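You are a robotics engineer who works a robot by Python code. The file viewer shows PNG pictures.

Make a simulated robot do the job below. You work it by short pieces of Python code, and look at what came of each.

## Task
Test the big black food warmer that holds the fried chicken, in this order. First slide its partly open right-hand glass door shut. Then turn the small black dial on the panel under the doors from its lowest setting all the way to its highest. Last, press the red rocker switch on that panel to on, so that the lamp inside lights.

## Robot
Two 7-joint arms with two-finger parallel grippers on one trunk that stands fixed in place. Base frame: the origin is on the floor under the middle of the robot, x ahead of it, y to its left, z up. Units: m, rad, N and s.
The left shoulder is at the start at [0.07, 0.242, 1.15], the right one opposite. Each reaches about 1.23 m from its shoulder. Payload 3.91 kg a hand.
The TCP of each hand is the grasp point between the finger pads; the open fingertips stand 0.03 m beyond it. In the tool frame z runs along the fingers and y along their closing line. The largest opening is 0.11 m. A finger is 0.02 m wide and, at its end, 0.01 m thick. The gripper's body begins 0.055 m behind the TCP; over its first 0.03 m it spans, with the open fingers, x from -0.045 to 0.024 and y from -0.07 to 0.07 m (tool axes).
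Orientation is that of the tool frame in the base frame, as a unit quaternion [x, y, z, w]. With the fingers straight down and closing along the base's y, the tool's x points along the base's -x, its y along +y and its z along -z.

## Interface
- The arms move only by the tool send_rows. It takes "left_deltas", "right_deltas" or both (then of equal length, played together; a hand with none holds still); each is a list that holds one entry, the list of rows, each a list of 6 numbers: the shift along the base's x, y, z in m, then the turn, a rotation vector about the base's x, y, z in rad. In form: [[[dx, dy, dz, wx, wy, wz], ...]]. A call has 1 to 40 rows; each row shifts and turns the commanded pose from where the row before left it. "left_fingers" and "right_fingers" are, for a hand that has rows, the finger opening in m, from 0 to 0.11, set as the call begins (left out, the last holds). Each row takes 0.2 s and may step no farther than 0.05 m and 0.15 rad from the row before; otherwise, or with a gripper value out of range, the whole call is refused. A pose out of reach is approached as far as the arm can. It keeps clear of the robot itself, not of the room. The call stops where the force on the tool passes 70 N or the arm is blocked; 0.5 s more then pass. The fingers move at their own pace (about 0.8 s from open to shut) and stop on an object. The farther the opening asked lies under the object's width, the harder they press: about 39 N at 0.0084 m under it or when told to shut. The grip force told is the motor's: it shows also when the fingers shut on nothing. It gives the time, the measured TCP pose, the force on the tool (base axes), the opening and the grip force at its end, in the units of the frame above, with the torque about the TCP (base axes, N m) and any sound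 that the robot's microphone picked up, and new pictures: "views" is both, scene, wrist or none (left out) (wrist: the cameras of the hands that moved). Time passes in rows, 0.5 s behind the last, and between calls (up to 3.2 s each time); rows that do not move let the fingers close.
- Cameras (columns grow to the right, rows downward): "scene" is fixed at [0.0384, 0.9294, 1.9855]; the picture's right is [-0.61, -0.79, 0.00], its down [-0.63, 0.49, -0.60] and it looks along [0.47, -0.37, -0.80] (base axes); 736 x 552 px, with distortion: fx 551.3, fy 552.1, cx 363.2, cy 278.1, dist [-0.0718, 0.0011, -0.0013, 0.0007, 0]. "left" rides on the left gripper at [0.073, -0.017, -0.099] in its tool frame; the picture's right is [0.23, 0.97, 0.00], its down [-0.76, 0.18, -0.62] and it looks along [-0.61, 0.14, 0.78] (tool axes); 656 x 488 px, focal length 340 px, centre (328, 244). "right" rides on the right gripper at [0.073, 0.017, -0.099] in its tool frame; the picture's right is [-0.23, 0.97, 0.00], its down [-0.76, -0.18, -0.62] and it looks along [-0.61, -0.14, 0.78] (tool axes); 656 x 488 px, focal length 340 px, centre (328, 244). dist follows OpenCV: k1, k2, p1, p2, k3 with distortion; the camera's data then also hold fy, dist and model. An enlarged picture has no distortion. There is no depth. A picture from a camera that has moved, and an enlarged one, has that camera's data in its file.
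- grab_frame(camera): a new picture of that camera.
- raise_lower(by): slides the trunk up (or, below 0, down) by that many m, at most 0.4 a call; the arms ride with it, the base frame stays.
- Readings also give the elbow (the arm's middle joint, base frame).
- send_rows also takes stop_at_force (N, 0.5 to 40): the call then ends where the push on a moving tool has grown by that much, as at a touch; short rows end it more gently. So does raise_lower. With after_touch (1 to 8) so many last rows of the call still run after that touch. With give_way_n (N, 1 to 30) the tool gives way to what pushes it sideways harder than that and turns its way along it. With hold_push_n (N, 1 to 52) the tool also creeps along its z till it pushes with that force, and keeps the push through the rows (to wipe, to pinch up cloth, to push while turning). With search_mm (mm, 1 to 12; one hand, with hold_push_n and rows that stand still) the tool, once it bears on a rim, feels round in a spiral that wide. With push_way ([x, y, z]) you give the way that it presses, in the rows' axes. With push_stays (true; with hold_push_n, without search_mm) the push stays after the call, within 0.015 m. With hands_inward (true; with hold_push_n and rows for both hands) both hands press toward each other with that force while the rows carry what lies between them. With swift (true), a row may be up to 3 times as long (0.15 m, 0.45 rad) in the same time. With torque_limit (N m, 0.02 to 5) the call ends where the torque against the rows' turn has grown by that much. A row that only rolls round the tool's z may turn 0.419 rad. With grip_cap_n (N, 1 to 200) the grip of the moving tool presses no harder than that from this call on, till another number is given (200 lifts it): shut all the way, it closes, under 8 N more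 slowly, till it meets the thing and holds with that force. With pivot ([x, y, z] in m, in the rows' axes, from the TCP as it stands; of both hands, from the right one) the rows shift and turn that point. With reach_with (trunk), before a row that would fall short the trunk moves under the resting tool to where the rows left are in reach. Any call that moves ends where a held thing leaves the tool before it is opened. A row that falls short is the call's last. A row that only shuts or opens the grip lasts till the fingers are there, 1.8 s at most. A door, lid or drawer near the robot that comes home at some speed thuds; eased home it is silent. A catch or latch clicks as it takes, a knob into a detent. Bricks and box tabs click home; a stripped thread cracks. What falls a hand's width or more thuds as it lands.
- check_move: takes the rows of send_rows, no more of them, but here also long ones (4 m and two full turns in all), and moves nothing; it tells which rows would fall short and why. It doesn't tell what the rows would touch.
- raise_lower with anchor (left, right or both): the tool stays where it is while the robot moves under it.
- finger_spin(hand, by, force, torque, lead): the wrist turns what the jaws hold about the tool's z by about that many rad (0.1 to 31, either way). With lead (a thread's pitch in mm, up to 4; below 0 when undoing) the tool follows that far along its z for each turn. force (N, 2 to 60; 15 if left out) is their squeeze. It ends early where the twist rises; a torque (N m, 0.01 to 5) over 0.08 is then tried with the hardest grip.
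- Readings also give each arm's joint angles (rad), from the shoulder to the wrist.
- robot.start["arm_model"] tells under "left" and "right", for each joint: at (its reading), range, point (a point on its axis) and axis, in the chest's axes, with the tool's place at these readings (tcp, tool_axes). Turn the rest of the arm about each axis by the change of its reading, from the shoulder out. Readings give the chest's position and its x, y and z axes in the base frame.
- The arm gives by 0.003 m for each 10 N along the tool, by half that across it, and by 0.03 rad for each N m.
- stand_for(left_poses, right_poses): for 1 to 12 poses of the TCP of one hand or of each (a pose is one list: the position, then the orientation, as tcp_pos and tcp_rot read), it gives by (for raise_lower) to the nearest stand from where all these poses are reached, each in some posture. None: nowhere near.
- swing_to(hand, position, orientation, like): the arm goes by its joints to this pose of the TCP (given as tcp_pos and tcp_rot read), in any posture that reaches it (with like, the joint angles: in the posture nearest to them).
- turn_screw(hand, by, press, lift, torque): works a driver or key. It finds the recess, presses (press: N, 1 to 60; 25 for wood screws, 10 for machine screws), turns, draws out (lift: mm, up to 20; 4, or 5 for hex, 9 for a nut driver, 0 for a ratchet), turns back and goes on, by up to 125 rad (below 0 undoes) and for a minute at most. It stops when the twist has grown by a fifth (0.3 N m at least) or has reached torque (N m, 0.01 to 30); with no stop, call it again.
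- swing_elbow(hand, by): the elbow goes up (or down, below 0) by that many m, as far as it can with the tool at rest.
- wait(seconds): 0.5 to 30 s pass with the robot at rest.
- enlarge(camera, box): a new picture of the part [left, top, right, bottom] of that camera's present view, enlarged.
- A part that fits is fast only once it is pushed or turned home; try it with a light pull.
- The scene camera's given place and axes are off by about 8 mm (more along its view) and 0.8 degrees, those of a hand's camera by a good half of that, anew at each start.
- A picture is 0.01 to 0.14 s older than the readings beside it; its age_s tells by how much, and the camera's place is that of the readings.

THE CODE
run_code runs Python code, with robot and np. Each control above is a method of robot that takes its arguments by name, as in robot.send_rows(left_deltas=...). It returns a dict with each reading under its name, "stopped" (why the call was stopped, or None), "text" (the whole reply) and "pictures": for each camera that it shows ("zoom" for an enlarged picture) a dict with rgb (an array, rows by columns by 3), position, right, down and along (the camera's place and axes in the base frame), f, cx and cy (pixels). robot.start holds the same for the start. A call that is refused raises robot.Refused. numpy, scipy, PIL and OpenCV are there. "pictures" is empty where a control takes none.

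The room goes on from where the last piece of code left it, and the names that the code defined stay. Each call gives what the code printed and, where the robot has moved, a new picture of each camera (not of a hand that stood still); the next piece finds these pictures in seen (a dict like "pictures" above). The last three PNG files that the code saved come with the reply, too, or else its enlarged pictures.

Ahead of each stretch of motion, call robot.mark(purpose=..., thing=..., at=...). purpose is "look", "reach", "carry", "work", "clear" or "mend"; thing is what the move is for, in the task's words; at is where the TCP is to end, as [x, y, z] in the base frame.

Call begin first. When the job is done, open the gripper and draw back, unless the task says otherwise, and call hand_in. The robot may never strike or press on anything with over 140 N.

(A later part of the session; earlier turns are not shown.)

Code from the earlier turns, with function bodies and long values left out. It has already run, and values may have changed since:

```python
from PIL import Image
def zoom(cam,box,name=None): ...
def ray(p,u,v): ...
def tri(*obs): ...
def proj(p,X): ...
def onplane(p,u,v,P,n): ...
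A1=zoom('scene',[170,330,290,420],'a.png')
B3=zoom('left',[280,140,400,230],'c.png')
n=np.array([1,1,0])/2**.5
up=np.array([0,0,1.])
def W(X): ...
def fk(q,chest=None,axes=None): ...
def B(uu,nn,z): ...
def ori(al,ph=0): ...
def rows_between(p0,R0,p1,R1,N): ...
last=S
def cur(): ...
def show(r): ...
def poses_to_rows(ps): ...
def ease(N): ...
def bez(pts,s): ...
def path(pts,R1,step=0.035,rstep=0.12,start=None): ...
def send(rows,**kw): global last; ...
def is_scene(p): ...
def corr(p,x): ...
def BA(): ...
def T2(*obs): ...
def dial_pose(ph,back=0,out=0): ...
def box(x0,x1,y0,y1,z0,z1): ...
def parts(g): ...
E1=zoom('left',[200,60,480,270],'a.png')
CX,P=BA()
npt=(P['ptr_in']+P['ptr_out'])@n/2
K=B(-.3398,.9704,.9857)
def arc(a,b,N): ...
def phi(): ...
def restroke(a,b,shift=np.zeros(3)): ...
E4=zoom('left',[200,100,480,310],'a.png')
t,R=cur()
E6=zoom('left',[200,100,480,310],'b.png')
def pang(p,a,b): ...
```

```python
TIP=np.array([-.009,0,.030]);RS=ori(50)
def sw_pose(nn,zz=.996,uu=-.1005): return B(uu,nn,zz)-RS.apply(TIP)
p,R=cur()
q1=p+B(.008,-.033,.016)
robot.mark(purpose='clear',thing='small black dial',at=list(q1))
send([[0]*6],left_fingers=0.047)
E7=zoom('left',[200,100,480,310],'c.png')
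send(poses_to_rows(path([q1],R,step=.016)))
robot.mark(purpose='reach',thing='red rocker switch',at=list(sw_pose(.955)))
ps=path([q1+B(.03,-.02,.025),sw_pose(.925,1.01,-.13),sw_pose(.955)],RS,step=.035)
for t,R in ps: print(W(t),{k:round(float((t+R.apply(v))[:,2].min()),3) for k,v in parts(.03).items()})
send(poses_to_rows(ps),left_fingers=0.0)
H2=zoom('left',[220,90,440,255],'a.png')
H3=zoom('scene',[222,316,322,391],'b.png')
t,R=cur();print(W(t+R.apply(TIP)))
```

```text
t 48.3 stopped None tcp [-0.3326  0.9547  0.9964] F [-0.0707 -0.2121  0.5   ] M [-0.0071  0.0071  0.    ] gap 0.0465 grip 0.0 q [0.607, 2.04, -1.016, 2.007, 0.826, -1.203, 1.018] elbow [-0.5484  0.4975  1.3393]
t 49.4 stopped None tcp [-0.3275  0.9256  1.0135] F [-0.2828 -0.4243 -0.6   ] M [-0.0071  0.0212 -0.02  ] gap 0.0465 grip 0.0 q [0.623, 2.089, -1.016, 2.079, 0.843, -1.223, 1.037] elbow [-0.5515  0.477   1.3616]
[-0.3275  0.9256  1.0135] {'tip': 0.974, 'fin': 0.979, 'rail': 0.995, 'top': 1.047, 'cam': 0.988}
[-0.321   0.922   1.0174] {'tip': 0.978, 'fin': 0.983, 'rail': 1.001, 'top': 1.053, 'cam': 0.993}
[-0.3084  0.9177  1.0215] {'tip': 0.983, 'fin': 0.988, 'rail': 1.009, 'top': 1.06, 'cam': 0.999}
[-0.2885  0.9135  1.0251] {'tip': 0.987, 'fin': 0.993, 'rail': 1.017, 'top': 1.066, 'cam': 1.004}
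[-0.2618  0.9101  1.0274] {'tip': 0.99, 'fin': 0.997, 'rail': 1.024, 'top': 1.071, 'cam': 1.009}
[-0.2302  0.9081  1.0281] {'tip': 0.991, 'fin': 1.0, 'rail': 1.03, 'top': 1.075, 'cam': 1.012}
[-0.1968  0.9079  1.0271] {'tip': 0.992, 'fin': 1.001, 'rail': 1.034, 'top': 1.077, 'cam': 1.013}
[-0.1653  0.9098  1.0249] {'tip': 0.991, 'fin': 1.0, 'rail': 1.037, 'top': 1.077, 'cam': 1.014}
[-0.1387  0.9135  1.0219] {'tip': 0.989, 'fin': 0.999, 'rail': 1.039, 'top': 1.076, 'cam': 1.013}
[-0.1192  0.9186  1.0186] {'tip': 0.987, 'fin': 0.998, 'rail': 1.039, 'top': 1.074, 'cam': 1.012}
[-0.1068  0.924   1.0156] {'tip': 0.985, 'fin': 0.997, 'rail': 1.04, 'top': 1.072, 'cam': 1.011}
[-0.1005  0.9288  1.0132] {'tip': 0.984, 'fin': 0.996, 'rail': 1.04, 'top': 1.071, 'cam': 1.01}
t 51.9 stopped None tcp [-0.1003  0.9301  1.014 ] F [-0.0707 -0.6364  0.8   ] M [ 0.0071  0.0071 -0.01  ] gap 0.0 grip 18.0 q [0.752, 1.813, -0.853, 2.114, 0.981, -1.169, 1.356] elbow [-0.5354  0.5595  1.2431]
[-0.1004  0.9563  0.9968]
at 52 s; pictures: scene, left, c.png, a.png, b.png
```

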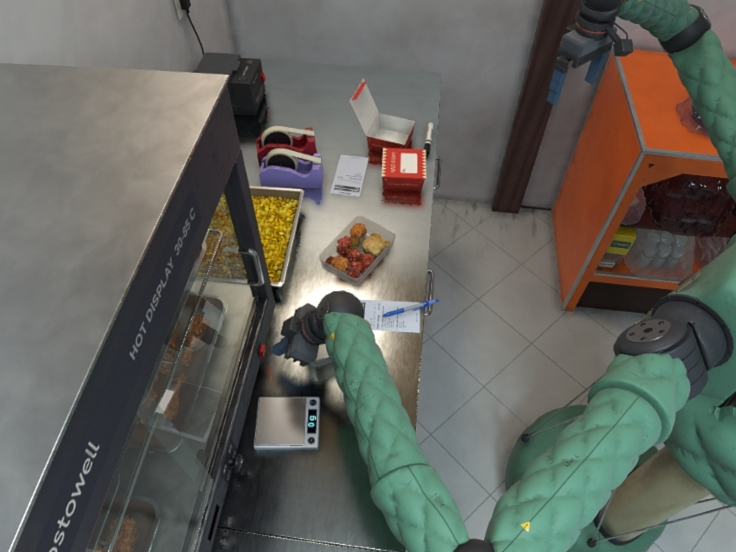

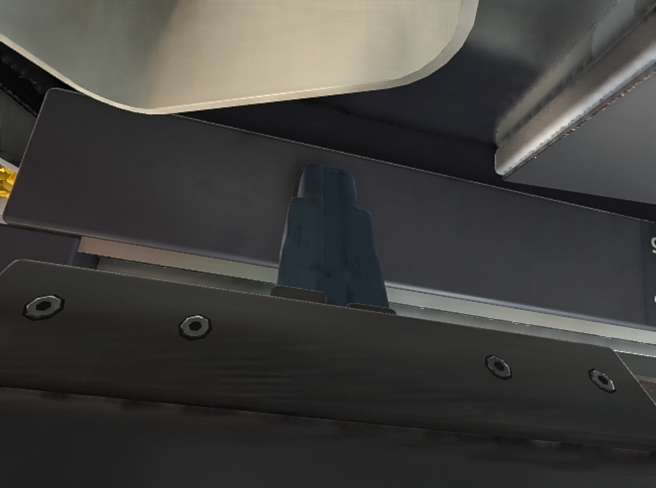

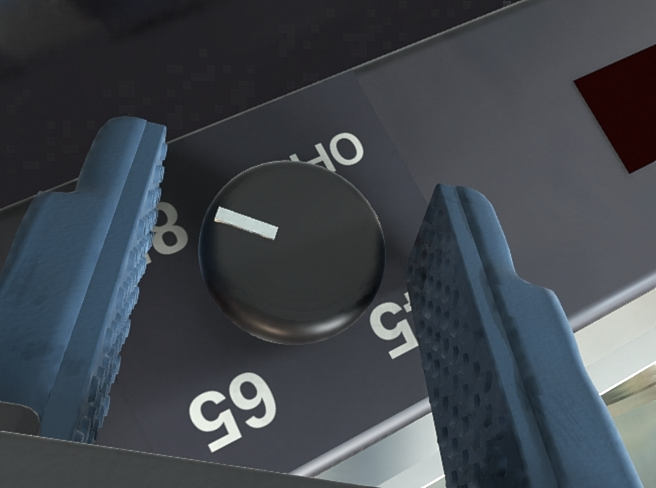

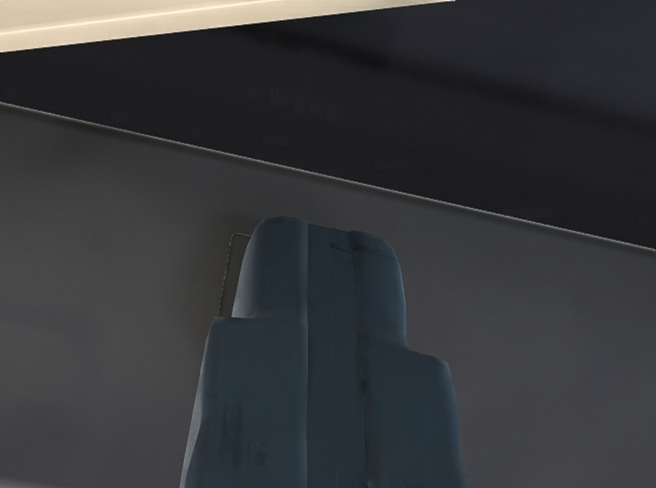

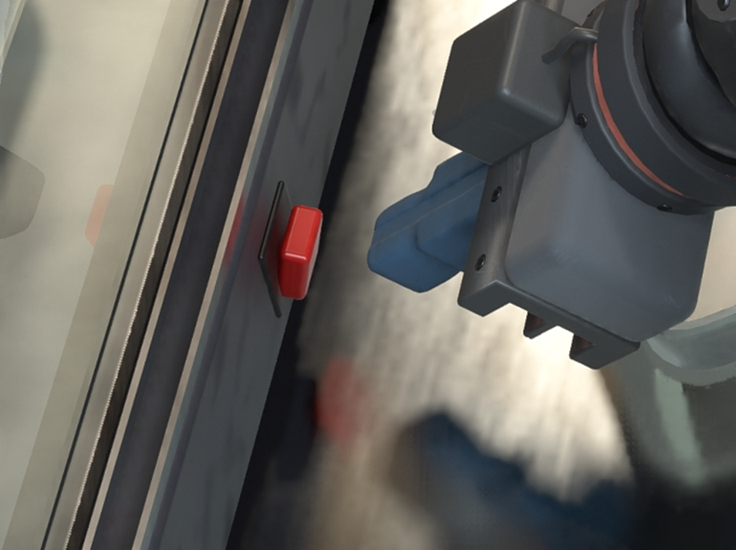

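```python
print(W(onplane(corr(H2,CX),233,234,n*.9855,n)))
t,R=cur();print(proj(corr(H3,CX),t+R.apply(TIP)),proj(corr(H3,CX),B(-.1005,.974,.996)))
print('dial',pang(E7,(277,234),(216,214)))
```

```text
[-0.0878  0.9855  0.9682]
[376.4531 244.7476] [316.2881 239.5495]
dial 133.79314914789313
at 52 s; pictures: none, as the robot has not moved
```

```python
robot.mark(purpose='work',thing='red rocker switch',at=list(sw_pose(.979,.995)))
rows=[list(np.r_[n*.004-up*.0004,0,0,0])]*3+[list(np.r_[n*.002,0,0,0])]*8+[list(np.r_[-n*.008,0,0,0])]*2
send(rows,stop_at_force=9,after_touch=2)
t,R=cur();print(W(t+R.apply(TIP)))
H4=zoom('scene',[222,316,322,391],'b.png')
```

```text
t 55.1 stopped None tcp [-0.0991  0.932   1.0129] F [-0.495  -0.3536 -0.2   ] M [0.   0.   0.01] gap 0.0 grip 17.9 q [0.747, 1.81, -0.852, 2.107, 0.979, -1.164, 1.353] elbow [-0.5352  0.5593  1.242 ]
heard click
[-0.0991  0.9582  0.9957]
at 55 s; pictures: scene, b.png
```

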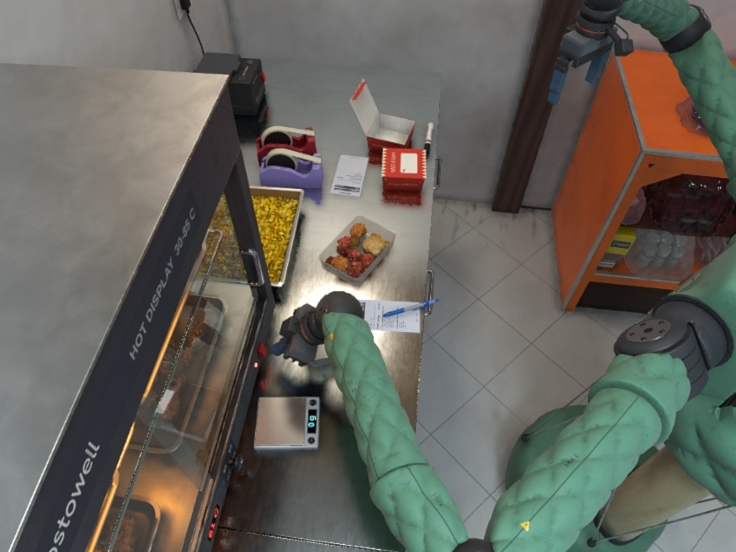

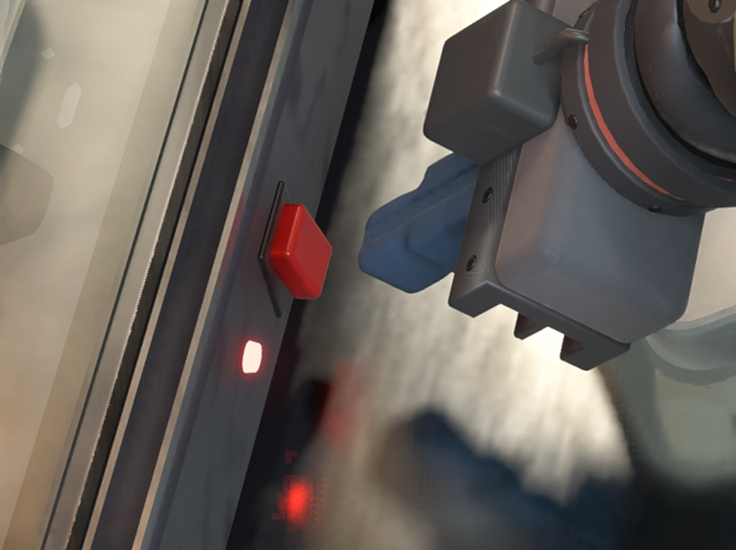

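```python
p,R=cur();tgt=B(-.11,.83,1.15)
robot.mark(purpose='clear',thing='red rocker switch',at=list(tgt))
send(poses_to_rows(path([p+B(0,-.025,.08),tgt],R,step=.035)),left_fingers=0.08)
J1=zoom('scene',[225,270,285,315],'a.png')
J2=zoom('scene',[180,440,320,545],'b.png')
J3=zoom('scene',[215,445,275,490],'c.png')
```

```text
t 56.9 stopped None tcp [-0.1098  0.8304  1.1483] F [ 1.0607  0.0707 -0.2   ] M [-0.0141  0.      0.01  ] gap 0.0801 grip 0.0 q [0.855, 1.97, -0.693, 2.285, 1.222, -1.323, 1.312] elbow [-0.5694  0.4931  1.2979]
at 57 s; pictures: scene, left, a.png, b.png, c.png
```

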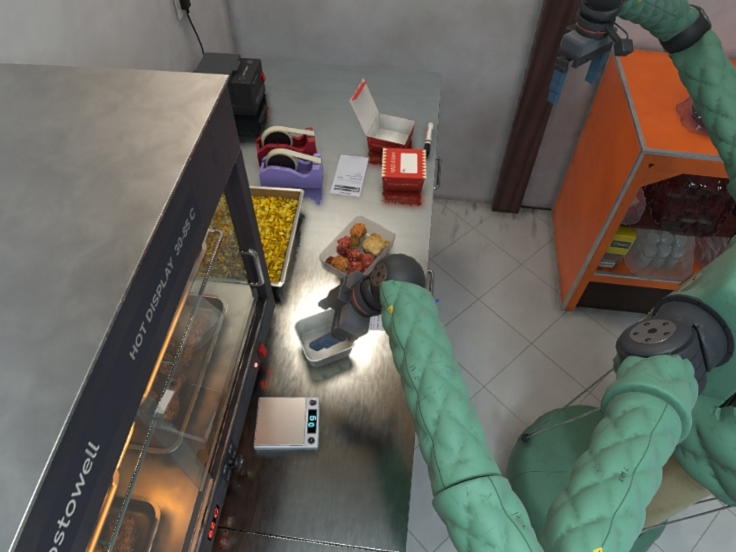

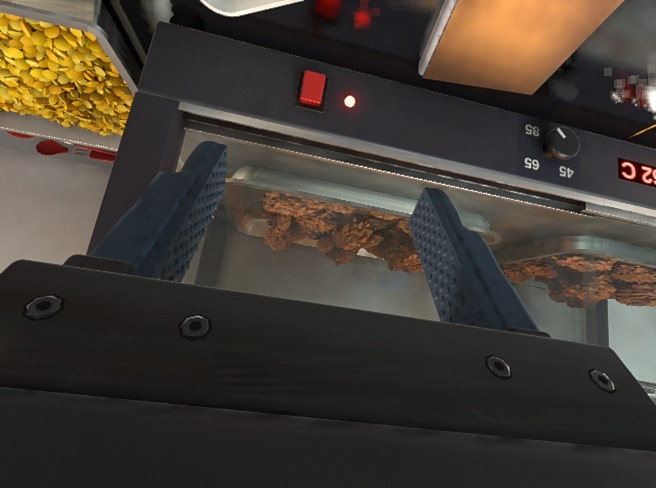

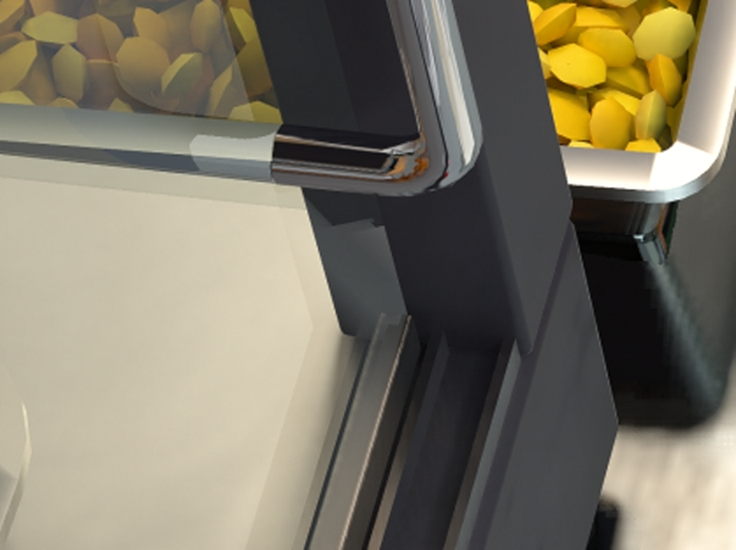

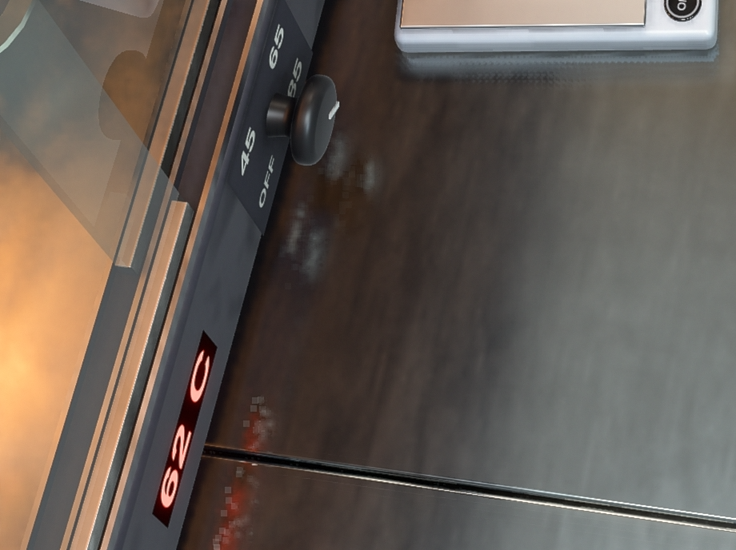

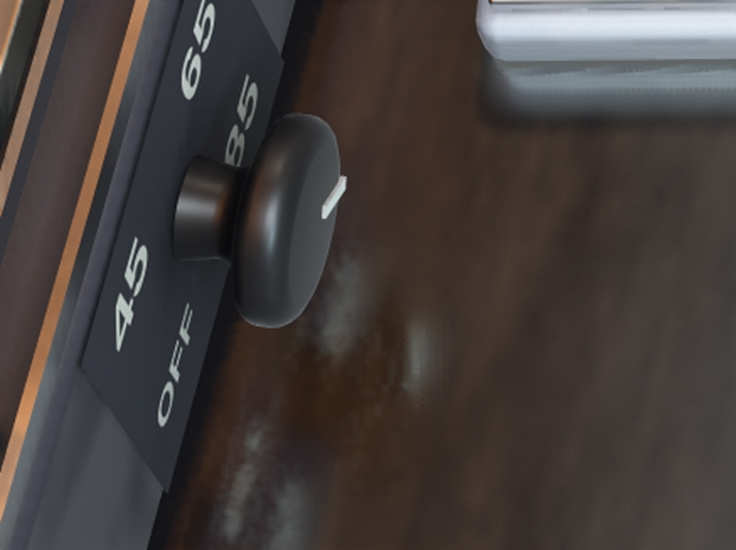

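Request:
hand_in()

```text
Handed in.
```

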